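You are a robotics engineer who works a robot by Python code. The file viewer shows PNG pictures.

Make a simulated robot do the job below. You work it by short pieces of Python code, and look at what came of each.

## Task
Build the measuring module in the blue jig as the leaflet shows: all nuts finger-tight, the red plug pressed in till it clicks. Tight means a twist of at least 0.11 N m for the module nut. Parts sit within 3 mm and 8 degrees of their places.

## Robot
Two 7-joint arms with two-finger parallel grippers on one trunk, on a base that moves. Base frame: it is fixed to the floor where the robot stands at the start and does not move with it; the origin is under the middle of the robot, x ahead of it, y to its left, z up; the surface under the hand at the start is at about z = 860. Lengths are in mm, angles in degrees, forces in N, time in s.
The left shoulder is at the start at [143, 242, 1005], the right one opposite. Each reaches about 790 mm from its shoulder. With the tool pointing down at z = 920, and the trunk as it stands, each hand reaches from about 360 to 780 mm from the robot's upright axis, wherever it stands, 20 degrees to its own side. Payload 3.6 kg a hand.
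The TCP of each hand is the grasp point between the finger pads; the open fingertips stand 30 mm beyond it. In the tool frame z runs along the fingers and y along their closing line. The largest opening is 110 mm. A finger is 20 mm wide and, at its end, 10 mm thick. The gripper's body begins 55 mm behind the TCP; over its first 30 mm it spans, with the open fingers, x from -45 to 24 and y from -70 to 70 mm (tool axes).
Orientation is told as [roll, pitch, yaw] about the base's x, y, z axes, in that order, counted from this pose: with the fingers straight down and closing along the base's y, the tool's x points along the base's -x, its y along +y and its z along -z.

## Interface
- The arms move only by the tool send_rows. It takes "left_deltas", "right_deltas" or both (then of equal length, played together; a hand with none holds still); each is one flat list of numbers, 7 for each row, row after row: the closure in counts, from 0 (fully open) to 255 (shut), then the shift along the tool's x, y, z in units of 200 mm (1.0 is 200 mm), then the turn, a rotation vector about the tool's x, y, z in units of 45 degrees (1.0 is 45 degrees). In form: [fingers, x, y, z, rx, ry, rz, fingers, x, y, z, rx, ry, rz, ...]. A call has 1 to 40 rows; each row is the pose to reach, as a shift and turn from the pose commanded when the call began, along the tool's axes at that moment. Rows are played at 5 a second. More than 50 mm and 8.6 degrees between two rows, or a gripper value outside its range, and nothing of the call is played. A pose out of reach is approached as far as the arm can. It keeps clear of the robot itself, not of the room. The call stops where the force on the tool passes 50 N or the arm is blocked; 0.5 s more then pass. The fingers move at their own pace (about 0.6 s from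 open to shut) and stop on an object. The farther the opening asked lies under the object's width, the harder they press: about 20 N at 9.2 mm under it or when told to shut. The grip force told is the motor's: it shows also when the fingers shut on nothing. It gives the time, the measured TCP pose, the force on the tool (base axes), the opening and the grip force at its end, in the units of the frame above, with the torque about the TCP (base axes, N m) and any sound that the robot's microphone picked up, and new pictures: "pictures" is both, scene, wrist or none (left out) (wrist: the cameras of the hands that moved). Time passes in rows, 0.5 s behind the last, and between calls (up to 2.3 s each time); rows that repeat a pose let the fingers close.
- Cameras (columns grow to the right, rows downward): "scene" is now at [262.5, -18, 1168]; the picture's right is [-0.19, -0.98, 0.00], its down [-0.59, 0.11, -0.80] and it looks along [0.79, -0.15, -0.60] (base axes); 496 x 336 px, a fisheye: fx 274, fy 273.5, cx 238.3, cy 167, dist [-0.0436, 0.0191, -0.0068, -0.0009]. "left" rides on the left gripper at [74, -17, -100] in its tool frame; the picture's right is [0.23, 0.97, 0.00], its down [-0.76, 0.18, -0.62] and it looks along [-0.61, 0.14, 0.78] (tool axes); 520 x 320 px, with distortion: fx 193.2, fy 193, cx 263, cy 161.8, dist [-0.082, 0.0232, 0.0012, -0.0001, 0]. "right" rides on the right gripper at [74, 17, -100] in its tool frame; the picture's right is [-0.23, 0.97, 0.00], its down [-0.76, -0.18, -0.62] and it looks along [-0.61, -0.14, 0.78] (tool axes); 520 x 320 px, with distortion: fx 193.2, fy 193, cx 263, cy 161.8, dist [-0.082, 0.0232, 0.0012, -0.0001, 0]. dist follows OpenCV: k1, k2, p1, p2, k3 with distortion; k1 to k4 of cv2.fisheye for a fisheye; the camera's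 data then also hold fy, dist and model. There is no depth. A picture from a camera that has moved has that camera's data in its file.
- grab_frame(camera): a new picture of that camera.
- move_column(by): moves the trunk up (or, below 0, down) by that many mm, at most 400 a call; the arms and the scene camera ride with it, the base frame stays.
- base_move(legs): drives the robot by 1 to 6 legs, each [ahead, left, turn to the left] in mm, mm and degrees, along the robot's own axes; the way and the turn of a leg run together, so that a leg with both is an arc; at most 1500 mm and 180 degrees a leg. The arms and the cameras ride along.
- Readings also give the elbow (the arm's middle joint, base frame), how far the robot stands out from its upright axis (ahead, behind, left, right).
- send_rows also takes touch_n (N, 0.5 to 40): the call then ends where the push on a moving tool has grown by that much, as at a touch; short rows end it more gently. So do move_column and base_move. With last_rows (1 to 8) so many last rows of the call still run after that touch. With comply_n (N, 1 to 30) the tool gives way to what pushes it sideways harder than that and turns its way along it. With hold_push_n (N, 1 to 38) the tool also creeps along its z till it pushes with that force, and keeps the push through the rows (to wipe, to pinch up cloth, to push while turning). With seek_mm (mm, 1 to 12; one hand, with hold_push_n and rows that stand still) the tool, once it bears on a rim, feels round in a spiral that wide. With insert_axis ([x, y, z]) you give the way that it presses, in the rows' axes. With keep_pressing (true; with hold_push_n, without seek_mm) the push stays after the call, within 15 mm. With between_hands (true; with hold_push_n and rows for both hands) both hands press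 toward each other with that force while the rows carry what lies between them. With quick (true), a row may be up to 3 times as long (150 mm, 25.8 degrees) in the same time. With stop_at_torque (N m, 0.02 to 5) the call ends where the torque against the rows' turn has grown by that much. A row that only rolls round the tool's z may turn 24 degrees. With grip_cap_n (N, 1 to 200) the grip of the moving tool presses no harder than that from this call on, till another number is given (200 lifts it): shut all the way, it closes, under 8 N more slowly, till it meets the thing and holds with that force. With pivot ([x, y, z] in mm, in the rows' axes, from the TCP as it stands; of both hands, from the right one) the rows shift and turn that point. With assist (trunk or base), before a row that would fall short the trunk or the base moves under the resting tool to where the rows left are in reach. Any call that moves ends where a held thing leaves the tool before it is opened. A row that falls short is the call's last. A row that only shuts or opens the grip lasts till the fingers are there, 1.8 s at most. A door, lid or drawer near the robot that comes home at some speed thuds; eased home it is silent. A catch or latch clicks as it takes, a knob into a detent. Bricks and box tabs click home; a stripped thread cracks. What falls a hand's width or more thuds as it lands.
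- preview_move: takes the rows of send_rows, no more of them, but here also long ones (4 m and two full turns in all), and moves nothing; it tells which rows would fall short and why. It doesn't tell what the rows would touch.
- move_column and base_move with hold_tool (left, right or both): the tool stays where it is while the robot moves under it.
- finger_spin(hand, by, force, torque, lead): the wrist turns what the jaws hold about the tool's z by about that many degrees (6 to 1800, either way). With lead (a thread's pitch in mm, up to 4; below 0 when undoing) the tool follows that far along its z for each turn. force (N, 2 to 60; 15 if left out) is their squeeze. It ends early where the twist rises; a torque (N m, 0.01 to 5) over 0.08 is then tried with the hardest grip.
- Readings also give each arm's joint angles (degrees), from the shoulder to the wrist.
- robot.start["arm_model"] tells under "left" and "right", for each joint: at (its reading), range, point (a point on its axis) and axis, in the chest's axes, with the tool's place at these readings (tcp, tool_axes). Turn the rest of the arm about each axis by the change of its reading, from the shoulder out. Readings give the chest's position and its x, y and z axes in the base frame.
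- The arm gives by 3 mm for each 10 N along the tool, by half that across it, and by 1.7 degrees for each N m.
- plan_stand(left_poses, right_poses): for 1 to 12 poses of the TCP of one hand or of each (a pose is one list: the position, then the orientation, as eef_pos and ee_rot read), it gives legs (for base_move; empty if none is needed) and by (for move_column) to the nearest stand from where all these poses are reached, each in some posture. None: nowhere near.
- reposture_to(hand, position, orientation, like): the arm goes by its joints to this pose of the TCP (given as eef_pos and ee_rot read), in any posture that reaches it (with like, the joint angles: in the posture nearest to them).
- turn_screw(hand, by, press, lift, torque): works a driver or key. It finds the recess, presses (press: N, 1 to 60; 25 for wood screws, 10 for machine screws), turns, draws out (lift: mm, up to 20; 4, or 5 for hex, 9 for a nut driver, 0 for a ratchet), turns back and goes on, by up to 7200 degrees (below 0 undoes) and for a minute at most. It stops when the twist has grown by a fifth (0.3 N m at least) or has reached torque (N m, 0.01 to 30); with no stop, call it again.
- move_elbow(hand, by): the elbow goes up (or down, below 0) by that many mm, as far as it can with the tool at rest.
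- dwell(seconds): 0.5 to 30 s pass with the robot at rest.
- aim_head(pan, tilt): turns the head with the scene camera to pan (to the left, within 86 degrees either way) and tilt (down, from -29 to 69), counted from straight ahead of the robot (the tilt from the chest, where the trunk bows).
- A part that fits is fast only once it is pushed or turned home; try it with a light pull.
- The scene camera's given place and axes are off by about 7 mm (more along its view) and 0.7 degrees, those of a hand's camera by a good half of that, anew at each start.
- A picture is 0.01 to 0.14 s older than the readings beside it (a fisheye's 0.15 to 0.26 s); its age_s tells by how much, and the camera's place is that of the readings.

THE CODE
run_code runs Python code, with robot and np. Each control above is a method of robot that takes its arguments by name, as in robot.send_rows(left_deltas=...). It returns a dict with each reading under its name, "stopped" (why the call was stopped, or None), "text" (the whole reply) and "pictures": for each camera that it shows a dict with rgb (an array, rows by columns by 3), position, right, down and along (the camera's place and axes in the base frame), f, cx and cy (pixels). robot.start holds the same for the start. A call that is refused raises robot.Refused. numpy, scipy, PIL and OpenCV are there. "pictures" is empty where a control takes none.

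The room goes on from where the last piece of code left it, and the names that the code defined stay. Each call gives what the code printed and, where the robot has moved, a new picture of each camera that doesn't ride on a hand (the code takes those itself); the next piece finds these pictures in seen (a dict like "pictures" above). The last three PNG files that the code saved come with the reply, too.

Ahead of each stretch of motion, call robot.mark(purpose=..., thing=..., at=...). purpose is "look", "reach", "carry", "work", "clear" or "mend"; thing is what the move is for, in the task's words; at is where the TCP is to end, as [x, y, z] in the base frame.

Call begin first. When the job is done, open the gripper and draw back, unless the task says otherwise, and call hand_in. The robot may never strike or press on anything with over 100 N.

Request:
begin()

```text
The code runs in /workdir/runs/start0.
t: 0.0
left_eef_pos: [392.7, 121.3, 1148.3]
left_ee_rot: [-0.1, 0.1, 0.0]
left_wrist_force: [0.0, 0.1, 0.0]
left_torque: [-0.01, -0.04, 0.01]
left_opening: 110.3
left_grasp_force: 0.1
left_joint angles: [158.4, 31.1, -83.4, 99.2, -97.5, 143.1, -156.1]
left_elbow: [331.7, 379.0, 1217.8]
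right_eef_pos: [379.6, -161.2, 1130.6]
right_ee_rot: [0.0, 0.1, 0.1]
right_wrist_force: [-0.7, 0.1, 0.8]
right_torque: [0.0, 0.0, 0.0]
right_opening: 110.1
right_grasp_force: 0.1
right_joint angles: [159.1, 39.1, -84.3, 107.3, -95.6, 141.9, -155.9]
right_elbow: [311.4, -413.6, 1202.0]
trunk travel left (down, up): [-125.0, 638.0]
robot x, y, heading: [2.6, -2.8, 0.2]
stands out: [447.0, 273.0, 443.0, 480.0]
chest position: [124.6, 0.4, 1012.0]
chest axes: [[0.9384, 0.0, -0.3456], [0.0, 1.0, 0.0], [0.3456, 0.0, 0.9384]]
head pan, tilt: [-11.1, 36.6]
at 0 s; pictures: scene
```

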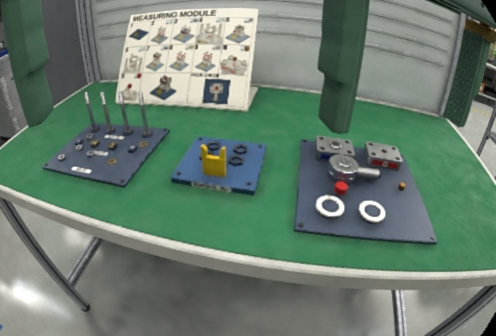

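```python
import numpy as np, cv2, json
from PIL import Image
print(robot.start.keys())
print(robot.start['arm_model'])
def save(p,name,s=3,crop=None):
    im=p['rgb']
    if crop: 
        x0,y0,x1,y1=crop; im=im[y0:y1,x0:x1]
    Image.fromarray(im).resize((im.shape[1]*s,im.shape[0]*s),Image.BICUBIC).save(name)
P={}
for c in ['scene','left','right']:
    r=robot.grab_frame(camera=c)
    p=r['pictures'][c]; P[c]=p
    print({k:v for k,v in p.items() if k!='rgb'})
    save(p,c+'.png')
```

```text
dict_keys(['stopped', 'text', 't', 'left_eef_pos', 'left_ee_rot', 'left_wrist_force', 'left_torque', 'left_opening', 'left_grasp_force', 'left_joint angles', 'left_elbow', 'right_eef_pos', 'right_ee_rot', 'right_wrist_force', 'right_torque', 'right_opening', 'right_grasp_force', 'right_joint angles', 'right_elbow', 'trunk travel left (down, up)', 'robot x, y, heading', 'stands out', 'chest position', 'chest axes', 'head pan, tilt', 'pictures', 'arm_model'])
{'left': {'at': [158.36, 31.06, -83.41, 99.22, -97.53, 143.09, -156.09], 'range': [[-66.0, 170.0], [-23.0, 147.0], [-147.0, 147.0], [2.0, 144.0], [-164.0, 164.0], [-164.0, 164.0], [-172.0, 172.0]], 'point': [[19.3, 173.7, 0.1], [19.3, 241.7, 0.1], [48.8, 290.0, 74.6], [120.1, 377.9, 263.7], [132.3, 303.7, 324.5], [138.3, 123.0, 399.8], [157.2, 123.0, 348.1]], 'axis': [[0.0, -1.0, 0.0], [-0.9298, 0.0, 0.3681], [-0.3154, -0.5159, -0.7965], [0.9454, -0.0983, -0.3107], [-0.0304, 0.9227, -0.3844], [0.1561, 0.7927, 0.5893], [-0.3447, 0.001, 0.9387]], 'slides': [False, False, False, False, False, False, False], 'tcp': [203.8, 122.8, 221.4], 'tool_axes': [[-0.9387, -0.0017, -0.3447], [-0.0012, 1.0, -0.0016], [0.3447, -0.001, -0.9387]]}, 'right': {'at': [159.07, 39.14, -84.34, 107.3, -95.59, 141.91, -155.9], 'range': [[-66.0, 170.0],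 [-23.0, 147.0], [-147.0, 147.0], [2.0, 144.0], [-164.0, 164.0], [-164.0, 164.0], [-172.0, 172.0]], 'point': [[19.3, -173.7, 0.1], [19.3, -241.7, 0.1], [45.2, -300.8, 67.9], [109.4, -416.1, 244.3], [122.3, -341.8, 304.8], [130.8, -160.7, 378.9], [149.8, -160.7, 327.2]], 'axis': [[0.0, -1.0, 0.0], [0.9343, 0.0, -0.3566], [0.2766, -0.6312, 0.7246], [-0.9519, -0.0765, 0.2967], [0.0436, 0.9246, 0.3784], [-0.1593, 0.7905, -0.5914], [0.3452, 0.0001, -0.9385]], 'slides': [False, False, False, False, False, False, False], 'tcp': [196.4, -160.7, 200.5], 'tool_axes': [[-0.9385, -0.0001, -0.3452], [-0.0002, 1.0, 0.0001], [0.3452, 0.0001, -0.9385]]}}
{'position': array([ 262.5,  -18. , 1168. ]), 'right': array([-1.920e-01, -9.814e-01,  1.000e-04]), 'down': array([-0.5858,  0.1145, -0.8024]), 'along': array([ 0.7874, -0.1541, -0.5969]), 'f': 274.0, 'cx': 238.3, 'cy': 167.0, 'fy': 273.5, 'dist': array([-0.0436,  0.0191, -0.0068, -0.0009]), 'model': 'fisheye', 'age_s': 0.216}
{'position': array([ 319.5,  105.7, 1248.8]), 'right': array([-2.265e-01,  9.741e-01, -8.000e-04]), 'down': array([0.7624, 0.1778, 0.6222]), 'along': array([ 0.6062,  0.1403, -0.7829]), 'f': 193.2, 'cx': 263.0, 'cy': 161.8, 'fy': 193.0, 'dist': array([-0.082 ,  0.0232,  0.0012, -0.0001,  0.    ]), 'model': 'radial', 'age_s': 0.05}
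{'position': array([ 304.9, -143.8, 1230.3]), 'right': array([ 2.274e-01,  9.738e-01, -9.000e-04]), 'down': array([ 0.7632, -0.1776,  0.6212]), 'along': array([ 0.6049, -0.142 , -0.7836]), 'f': 193.2, 'cx': 263.0, 'cy': 161.8, 'fy': 193.0, 'dist': array([-0.082 ,  0.0232,  0.0012, -0.0001,  0.    ]), 'model': 'radial', 'age_s': 0.045}
at 0 s; pictures: scene.png, left.png, right.png
```

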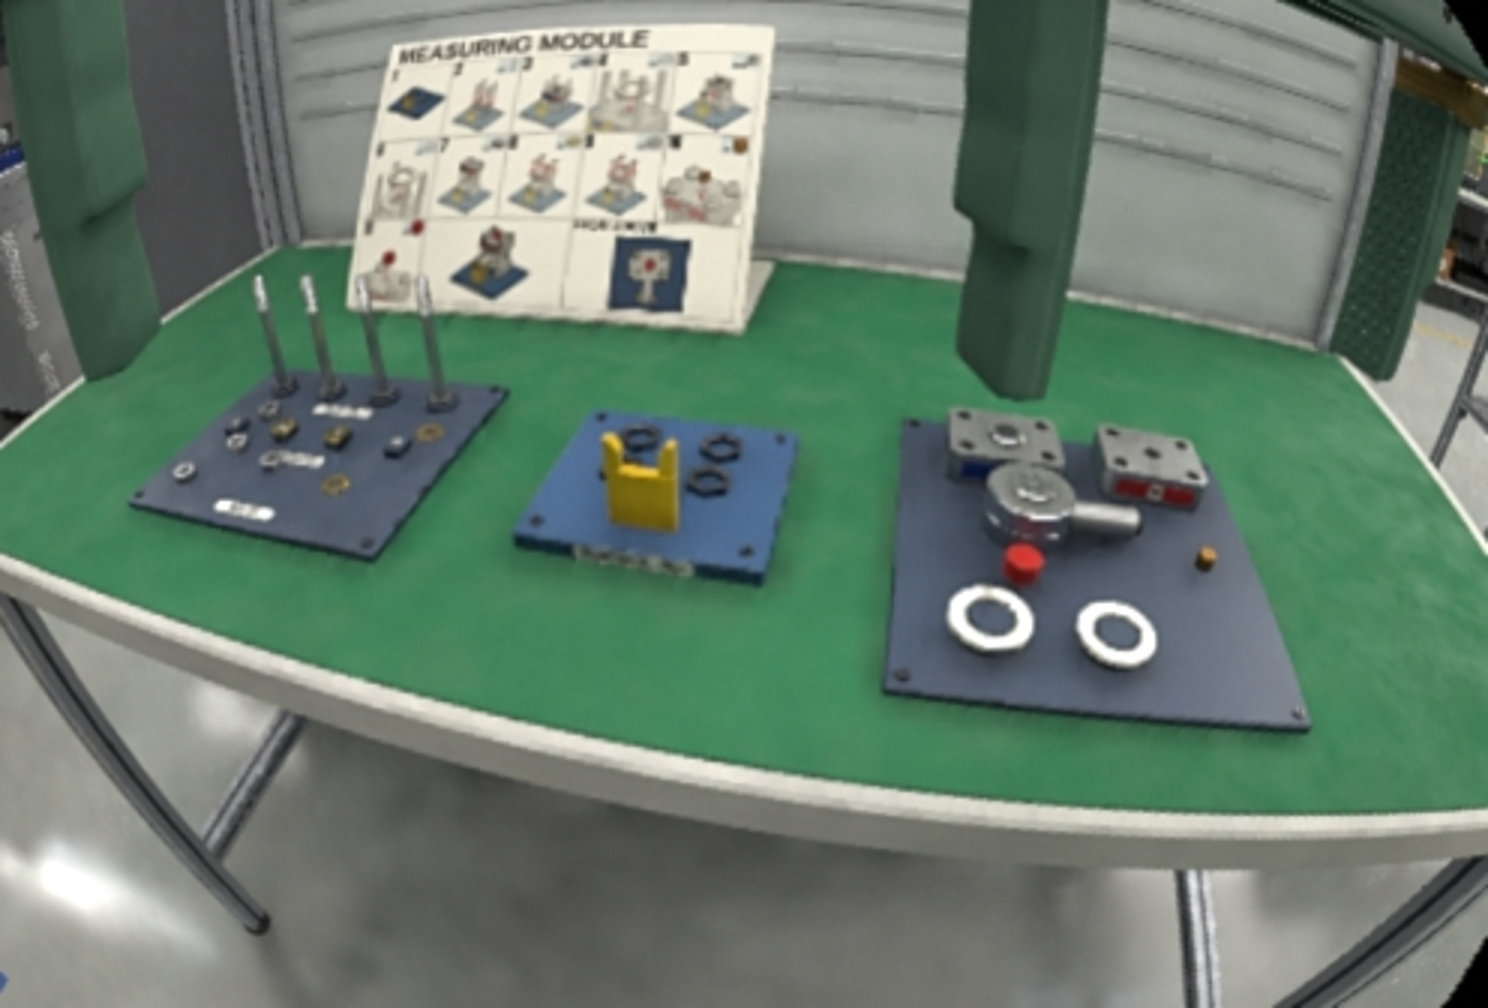

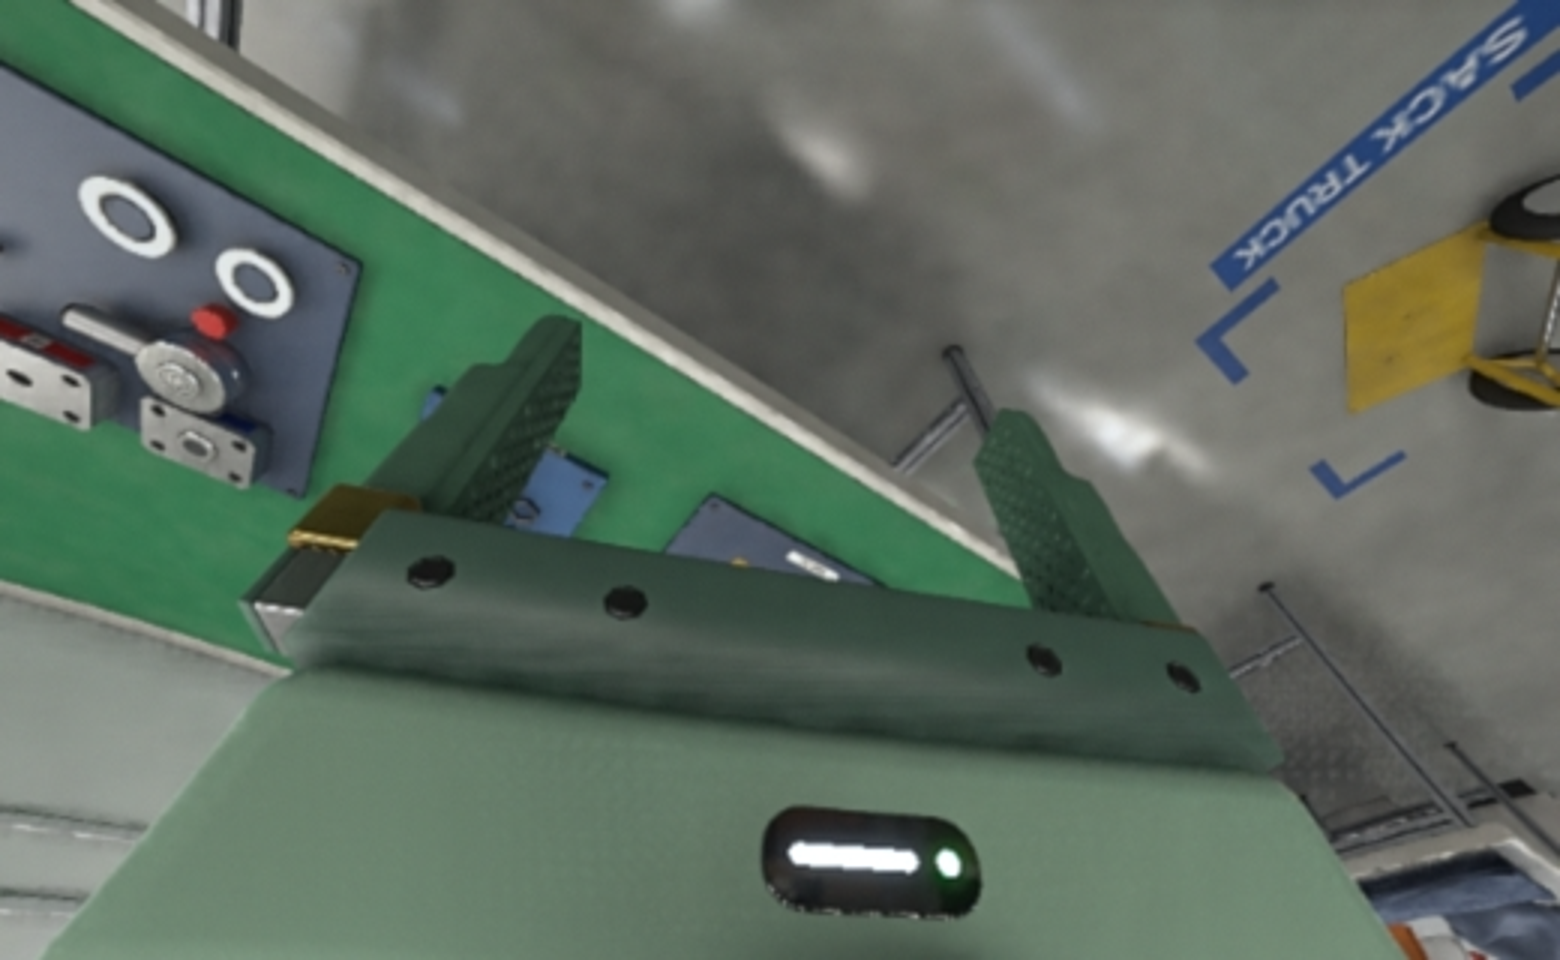

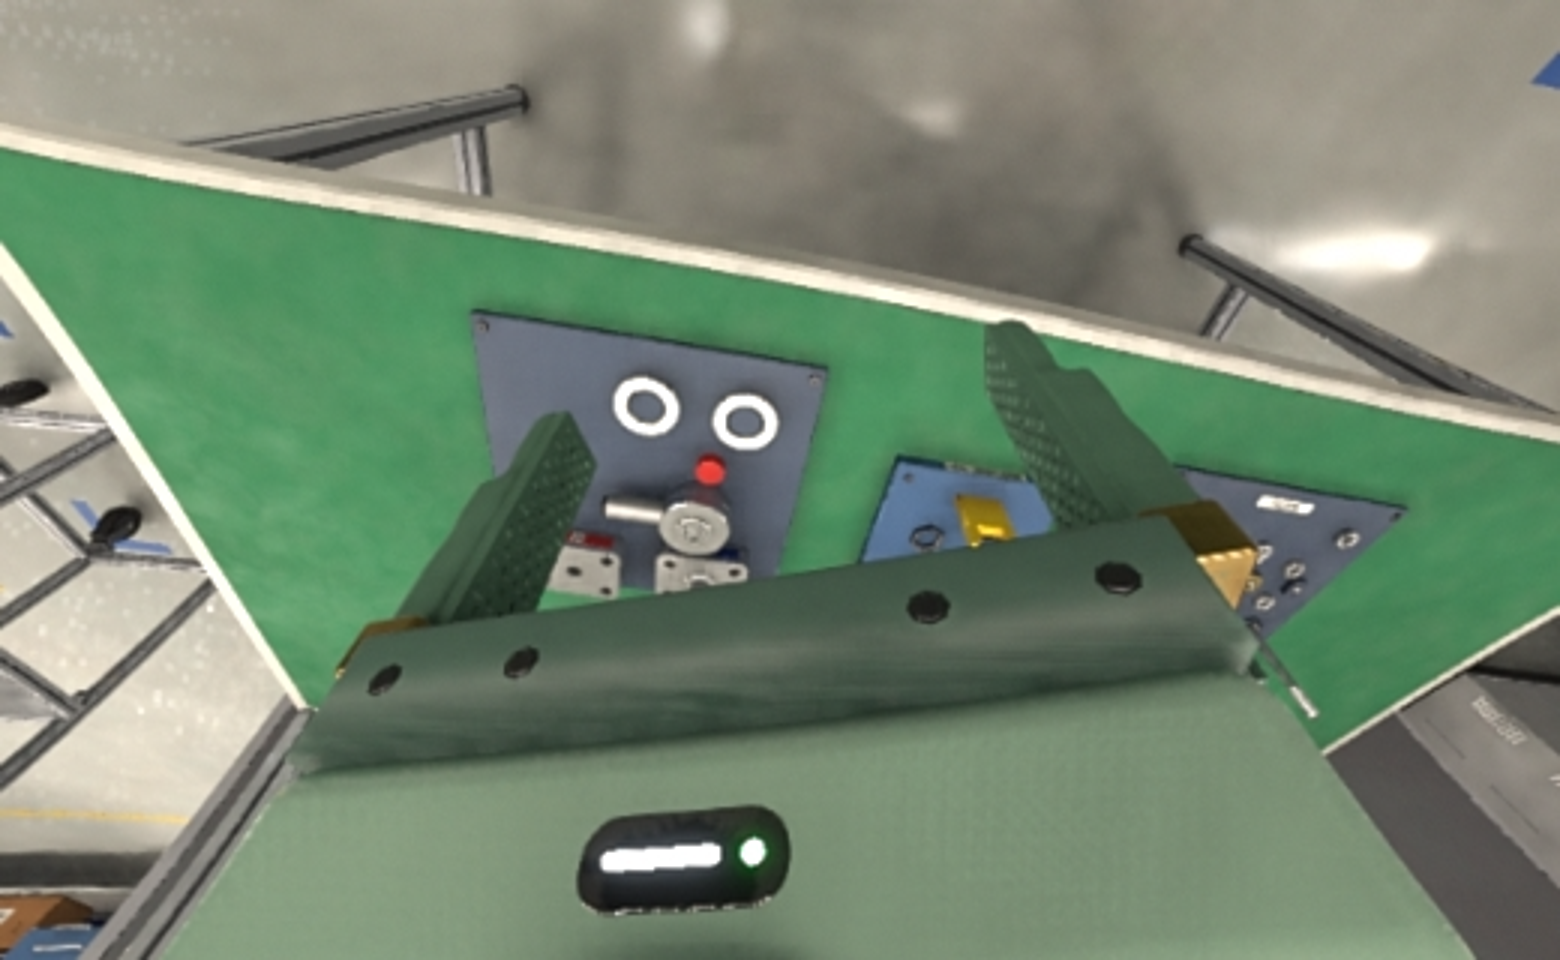

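```python
from scipy.spatial.transform import Rotation as Rot
def grab(c,n=1):
    ps=[robot.grab_frame(camera=c)['pictures'][c] for i in range(n)]
    p=dict(ps[-1]); p['f32']=np.mean([q['rgb'].astype(np.float32) for q in ps],0); p['rgb']=np.clip(p['f32']+.5,0,255).astype(np.uint8)
    return p
def KD(p):
    return np.array([[p['f'],0,p['cx']],[0,p['fy'],p['cy']],[0,0,1.]]),np.array(p['dist'],float)
def RC(p):
    R=np.array([p['right'],p['down'],p['along']],float)
    u,s,v=np.linalg.svd(R); return u@v
def rays(p,uv):
    uv=np.array(uv,float).reshape(-1,1,2);K,D=KD(p)
    if p['model']=='fisheye': n=cv2.fisheye.undistortPoints(uv,K,D)
    else: n=cv2.undistortPointsIter(uv,K,D,None,None,(3,50,1e-9))
    n=n.reshape(-1,2); d=np.c_[n,np.ones(len(n))]@RC(p)
    return d/np.linalg.norm(d,axis=1)[:,None]
def onz(p,uv,z):
    d=rays(p,uv); o=np.array(p['position'],float)
    return o+d*((z-o[2])/d[:,2])[:,None]
def proj(p,X):
    X=np.array(X,float).reshape(-1,3); c=(X-p['position'])@RC(p).T;K,D=KD(p)
    if p['model']=='fisheye':
        r=np.hypot(c[:,0],c[:,1]);th=np.arctan2(r,c[:,2]);td=th*(1+D[0]*th**2+D[1]*th**4+D[2]*th**6+D[3]*th**8)
        s=td/np.maximum(r,1e-9);x=c[:,0]*s;y=c[:,1]*s
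    else:
        z=np.maximum(c[:,2],1e-3);a=c[:,0]/z;b=c[:,1]/z;r2=a*a+b*b;k=1+D[0]*r2+D[1]*r2*r2+D[4]*r2**3
        x=a*k+2*D[2]*a*b+D[3]*(r2+2*a*a);y=b*k+D[2]*(r2+2*b*b)+2*D[3]*a*b
    return np.c_[K[0,0]*x+K[0,2],K[1,1]*y+K[1,2]]
def tri(obs):
    A=np.zeros((3,3));b=np.zeros(3);L=[]
    for p,uv in obs:
        d=rays(p,uv)[0];o=np.array(p['position'],float);M=np.eye(3)-np.outer(d,d);A+=M;b+=M@o;L.append((M,o))
    X=np.linalg.solve(A,b);return X,[round(float(np.linalg.norm(M@(X-o))),1) for M,o in L]
def warp(p,O,U,V,nu,nv):
    # image of plane O+u*U+v*V
    u,v=np.meshgrid(np.arange(nu),np.arange(nv));X=np.array(O)+u[...,None]*np.array(U)+v[...,None]*np.array(V)
    m=proj(p,X.reshape(-1,3)).reshape(nv,nu,2).astype(np.float32)
    return cv2.remap(p['rgb'],m[...,0],m[...,1],cv2.INTER_CUBIC)
def top(p,z,x0,x1,y0,y1,s=4,name=None,grid=10):
    # top view: up=+x, left=+y
    im=warp(p,[x1,y1,z],[0,-1/s,0],[-1/s,0,0],int((y1-y0)*s),int((x1-x0)*s)).copy()
    if grid:
        for x in range(int(np.ceil(x0/grid)*grid),int(x1)+1,grid):
            r=int(round((x1-x)*s));cv2.line(im,(0,r),(10,r),(255,255,0),1);cv2.putText(im,str(x),(12,r+4),0,.4,(255,255,0),1)
        for y in range(int(np.ceil(y0/grid)*grid),int(y1)+1,grid):
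            c=int(round((y1-y)*s));cv2.line(im,(c,0),(c,10),(255,255,0),1);cv2.putText(im,str(y),(c-12,22),0,.4,(255,255,0),1)
    if name: Image.fromarray(im).save(name)
    return im
S0=grab('scene',12);L0=grab('left',6);R0=grab('right',6)
save(S0,'a.png',9,(110,0,265,115))
save(S0,'b.png',8,(35,85,275,200))
save(S0,'c.png',10,(290,125,440,250))
for nm,o in {'corner':[(S0,(886/3,692/3)),(L0,(363/3,263/3)),(R0,(828/3,370/3))],'red':[(S0,(1023/3,558/3)),(L0,(210/3,322/3)),(R0,(710/3,471/3))],'ring':[(S0,(990/3,617/3)),(L0,(254/3,283/3)),(R0,(745/3,421/3))]}.items():
    print(nm,tri([(p,np.array(uv)-1/3) for p,uv in o]))
```

```text
corner (array([ 502.62222119, -158.17953238,  849.39992073]), [5.7, 1.8, 4.0])
red (array([ 556.64153329, -261.48185483,  874.36925818]), [7.1, 1.4, 6.2])
ring (array([ 522.09620435, -223.98593514,  869.04544718]), [7.0, 1.7, 6.0])
at 0 s; pictures: a.png, b.png, c.png
```

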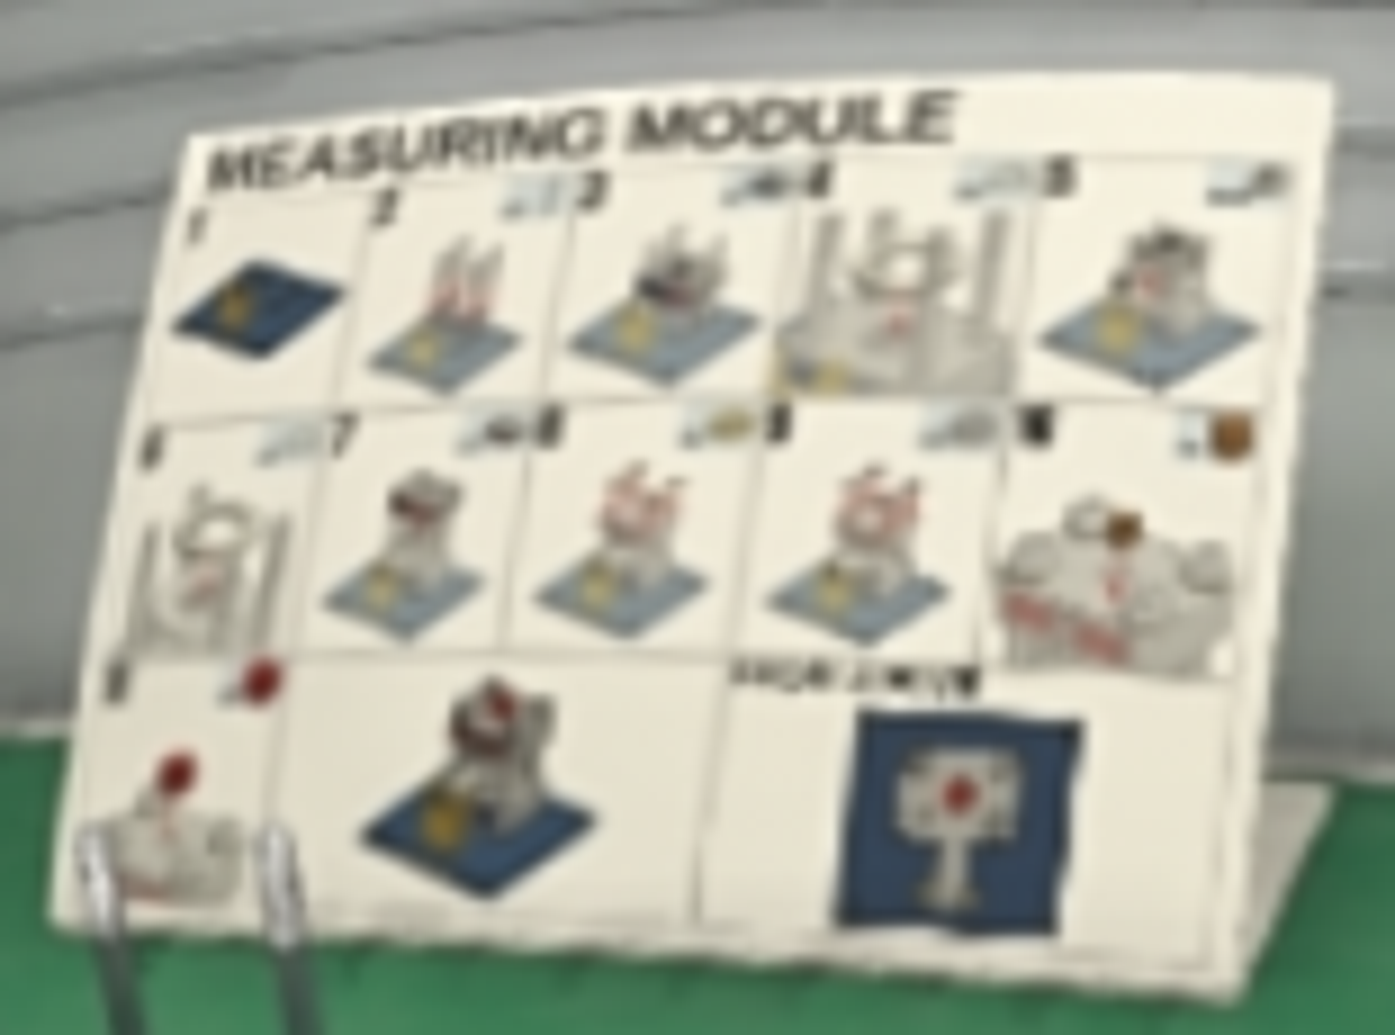

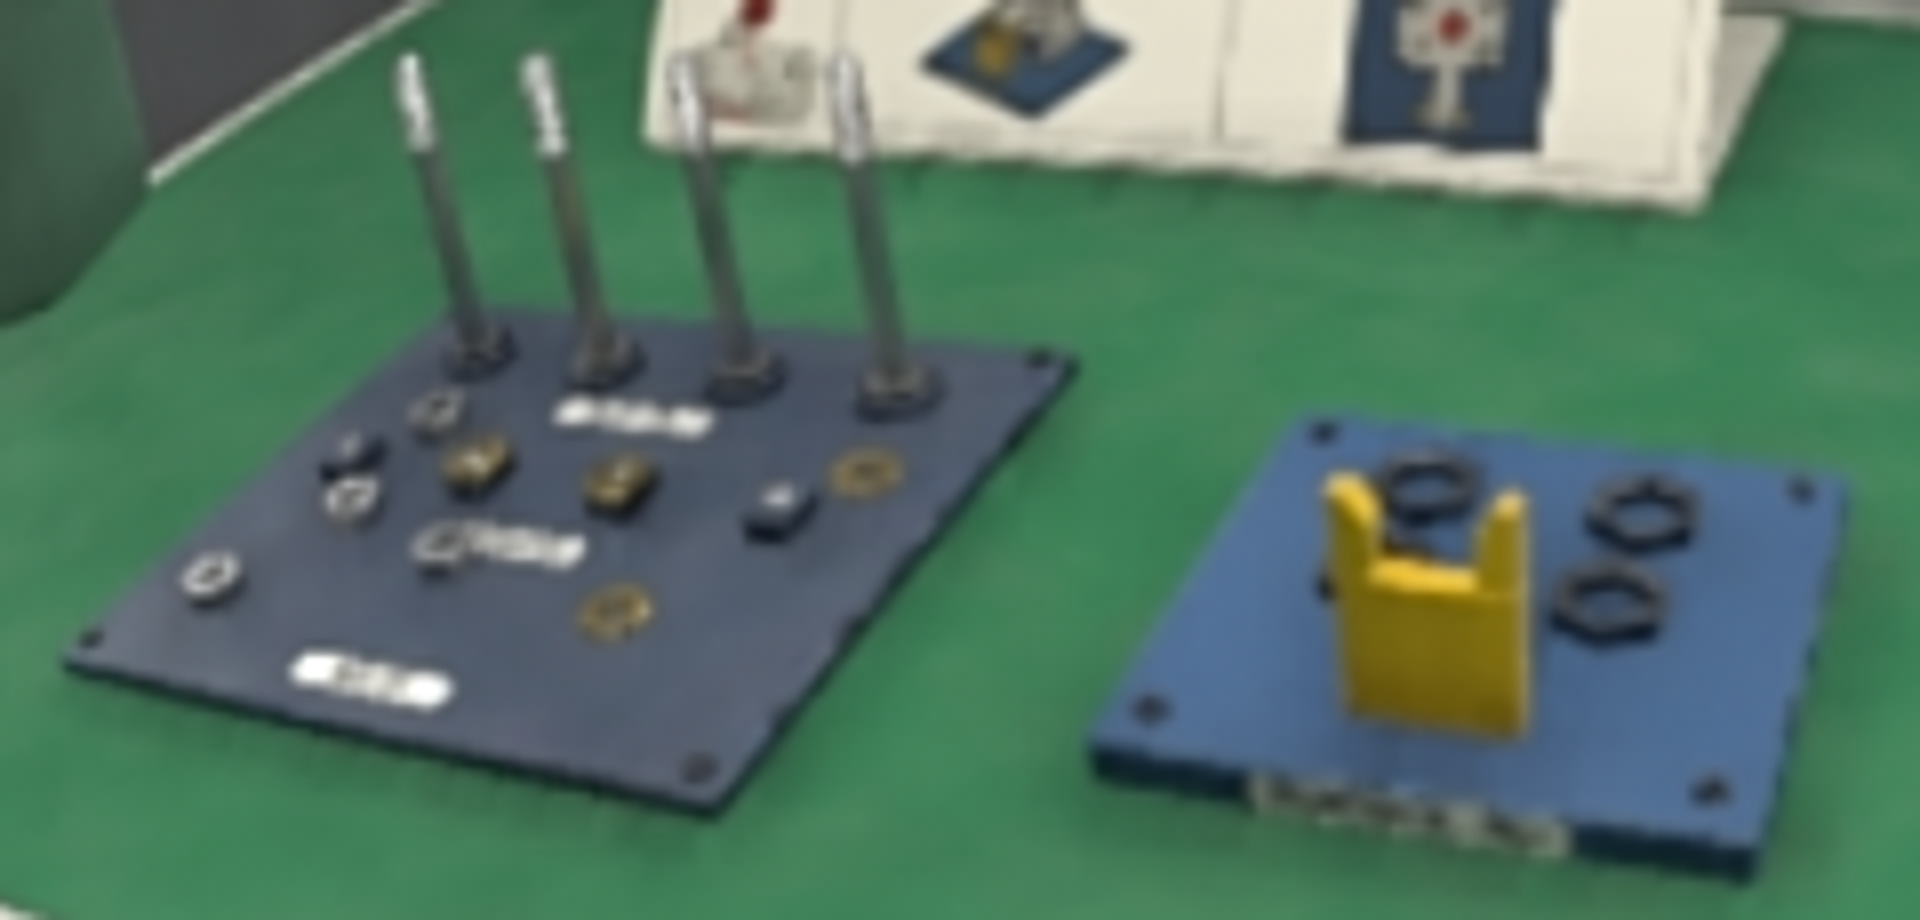

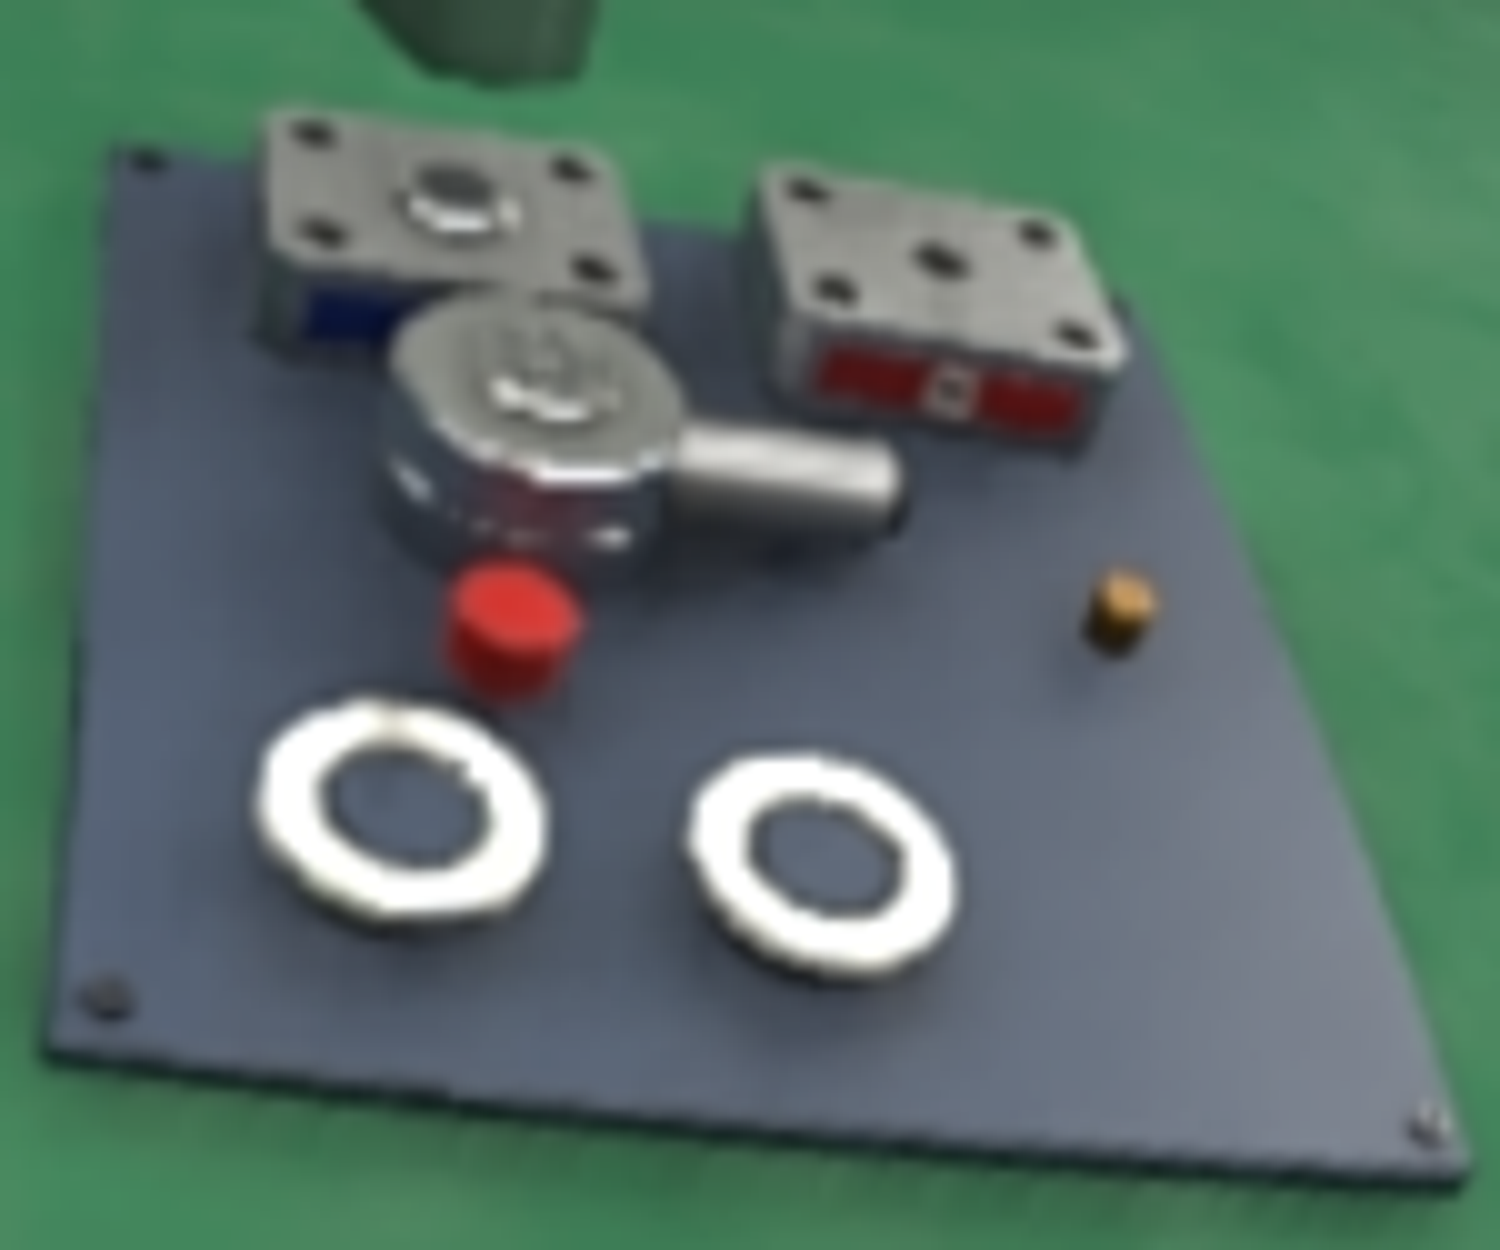

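```python
top(S0,864,440,1000,-500,400,2,'a.png',50)
top(R0,864,440,800,-500,400,2,'b.png',50)
top(L0,864,440,800,-500,400,2,'c.png',50)
print(onz(S0,[(110+50/9,925/9),(110+1235/9,1000/9),(110+1335/9,785/9)],860))
print(rays(S0,[(110+190/9,135/9),(110+1330/9,80/9)]))
```

```text
[[1084.11164378  222.82787626  860.        ]
 [ 908.77462    -168.60867025  860.        ]
 [1087.65757331 -246.47865773  860.        ]]
[[ 0.98245652  0.18185198 -0.04134063]
 [ 0.96472236 -0.25794625 -0.0526735 ]]
at 0 s; pictures: a.png, b.png, c.png
```

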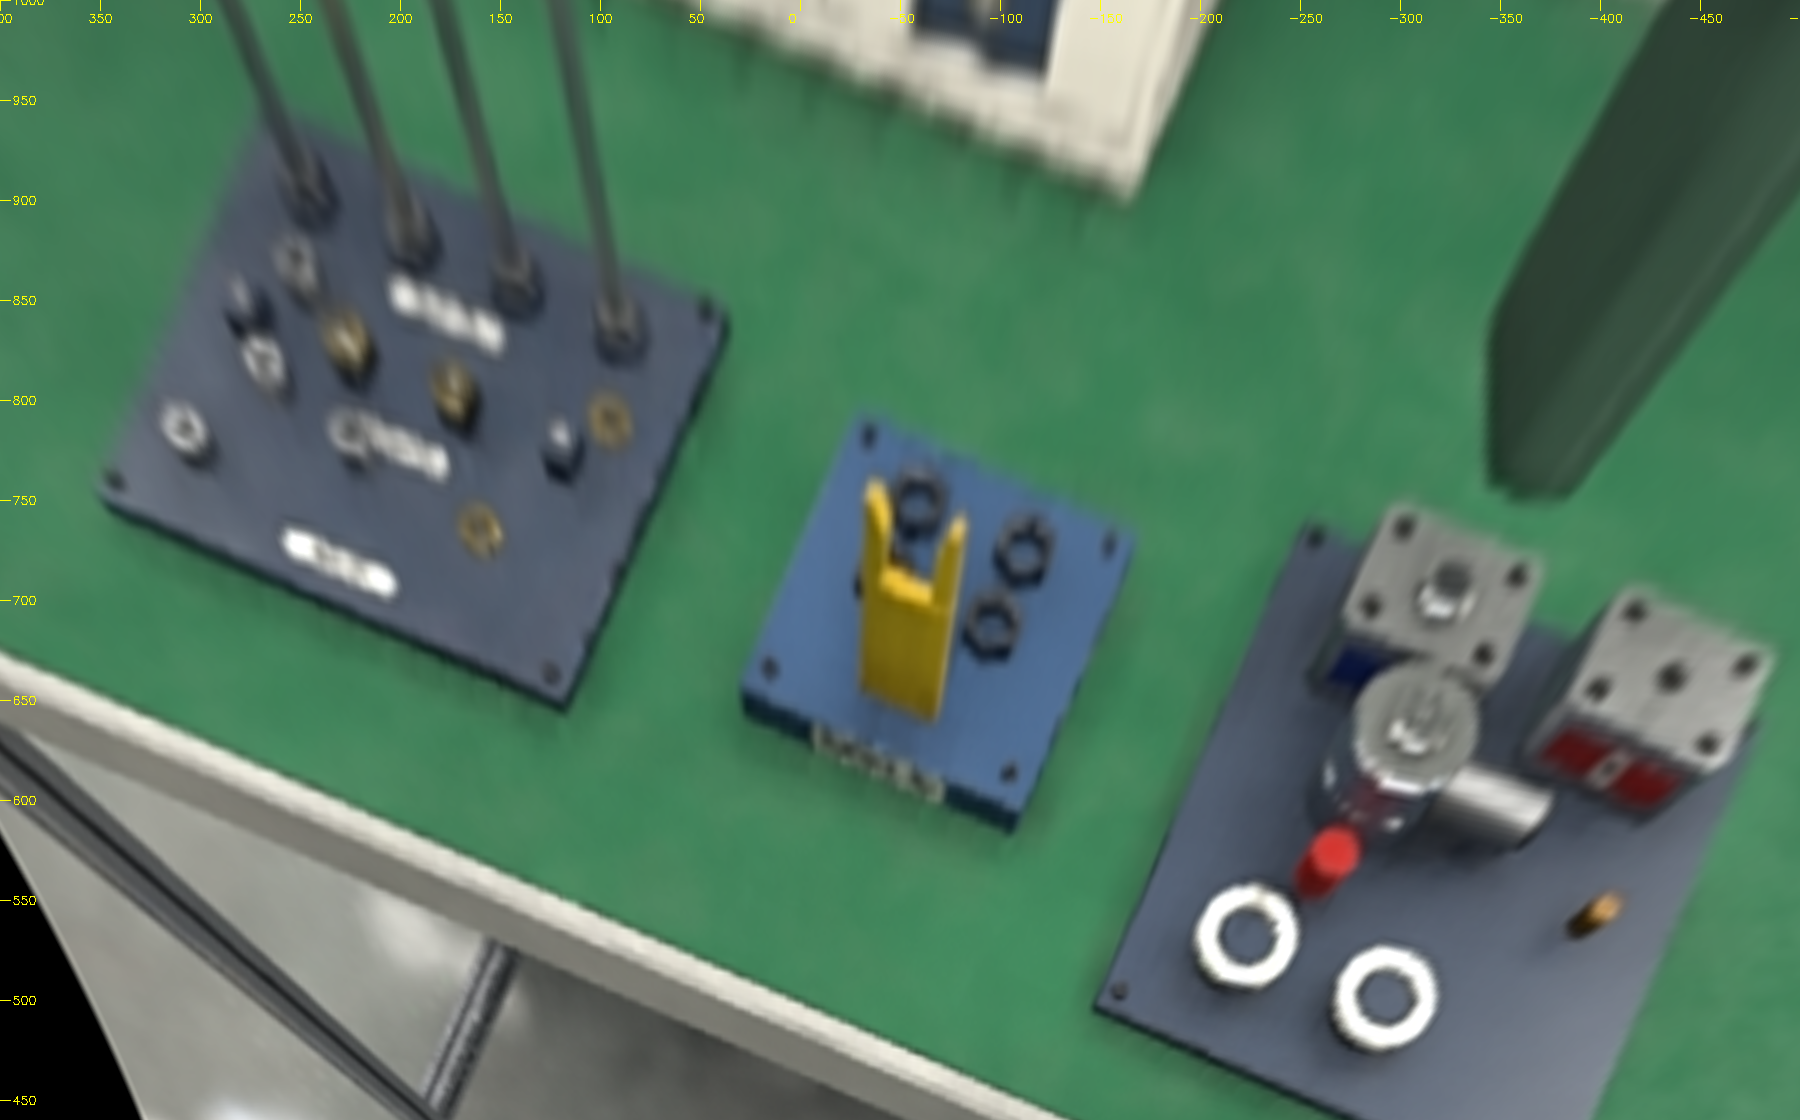

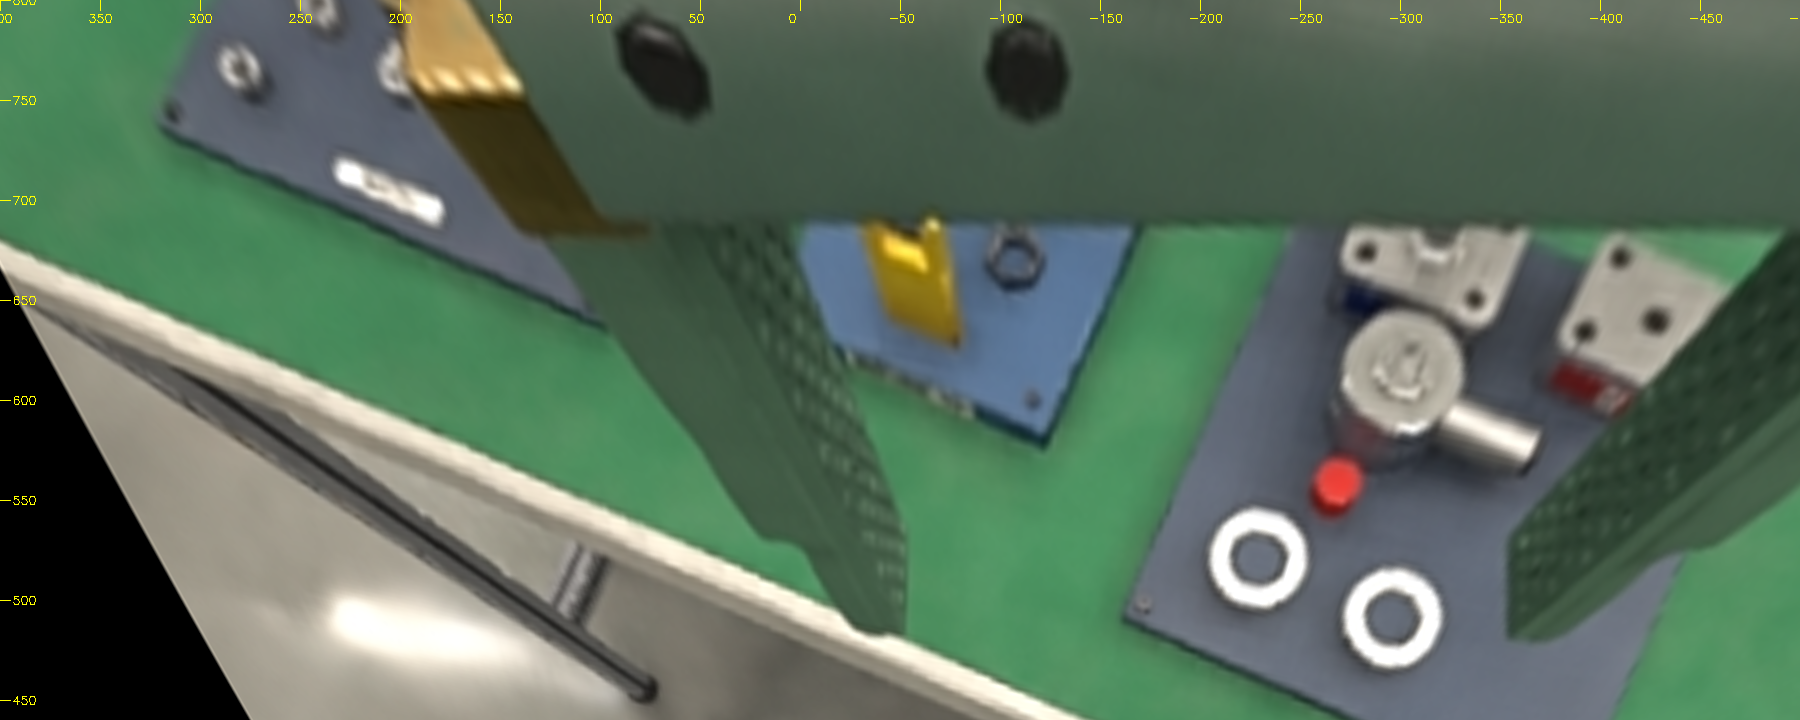

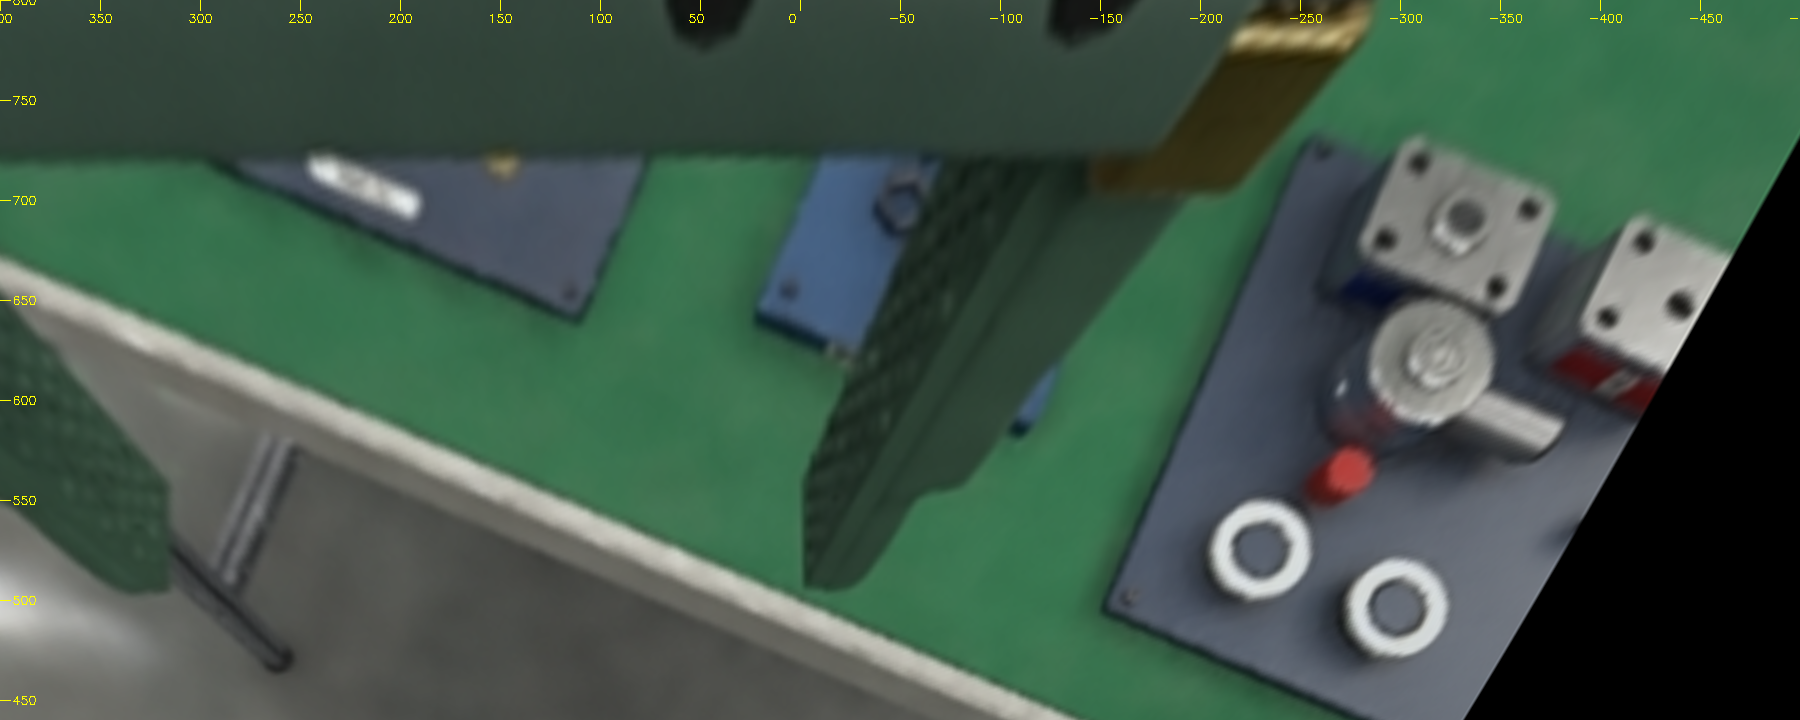

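```python
TH=np.radians(-23.0)
def uv_(X): X=np.array(X,float).reshape(-1,3); return np.c_[X[:,0]*np.cos(TH)+X[:,1]*np.sin(TH),-X[:,0]*np.sin(TH)+X[:,1]*np.cos(TH),X[:,2]].round(1)
print('feet',uv_(onz(S0,[(260/3,930/3)],0)),uv_(onz(R0,[(1187/3,243/3),(520/3,98/3)],0)),uv_(onz(L0,[(952/3,350/3)],0)))
print('edge',uv_(onz(S0,[(500/3,715/3)],860)))
print(robot.plan_stand(left_poses=[[890,225,960,0,0,-23],[825,75,960,0,0,-23],[765,280,895,0,0,-23],[700,-80,1010,0,0,-23],[700,-80,1010,0,0,60]],right_poses=[[630,-415,900,0,0,-23],[700,-80,1040,0,0,-23],[590,-290,900,0,0,67],[492,-295,895,0,0,-23]]))
print(robot.start['text'])
```

```text
feet [[496.9 888.2   0. ]] [[ 509.6  867.     0. ]
 [ 489.8 -487.     0. ]] [[502.3 875.3   0. ]]
edge [[462.4 237.3 860. ]]
{'stopped': None, 'text': 'legs: [[300.0, 75.0, 0.0], [0.0, 0.0, -15.0]]\nby: 200.0', 'legs': [[300.0, 75.0, 0.0], [0.0, 0.0, -15.0]], 'by': 200.0, 'pictures': {}}
t: 0.0
left_eef_pos: [392.7, 121.3, 1148.3]
left_ee_rot: [-0.1, 0.1, 0.0]
left_wrist_force: [0.0, 0.1, 0.0]
left_torque: [-0.01, -0.04, 0.01]
left_opening: 110.3
left_grasp_force: 0.1
left_joint angles: [158.4, 31.1, -83.4, 99.2, -97.5, 143.1, -156.1]
left_elbow: [331.7, 379.0, 1217.8]
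right_eef_pos: [379.6, -161.2, 1130.6]
right_ee_rot: [0.0, 0.1, 0.1]
right_wrist_force: [-0.7, 0.1, 0.8]
right_torque: [0.0, 0.0, 0.0]
right_opening: 110.1
right_grasp_force: 0.1
right_joint angles: [159.1, 39.1, -84.3, 107.3, -95.6, 141.9, -155.9]
right_elbow: [311.4, -413.6, 1202.0]
trunk travel left (down, up): [-125.0, 638.0]
robot x, y, heading: [2.6, -2.8, 0.2]
stands out: [447.0, 273.0, 443.0, 480.0]
chest position: [124.6, 0.4, 1012.0]
chest axes: [[0.9384, 0.0, -0.3456], [0.0, 1.0, 0.0], [0.3456, 0.0, 0.9384]]
head pan, tilt: [-11.1, 36.6]
at 0 s; pictures: scene
```

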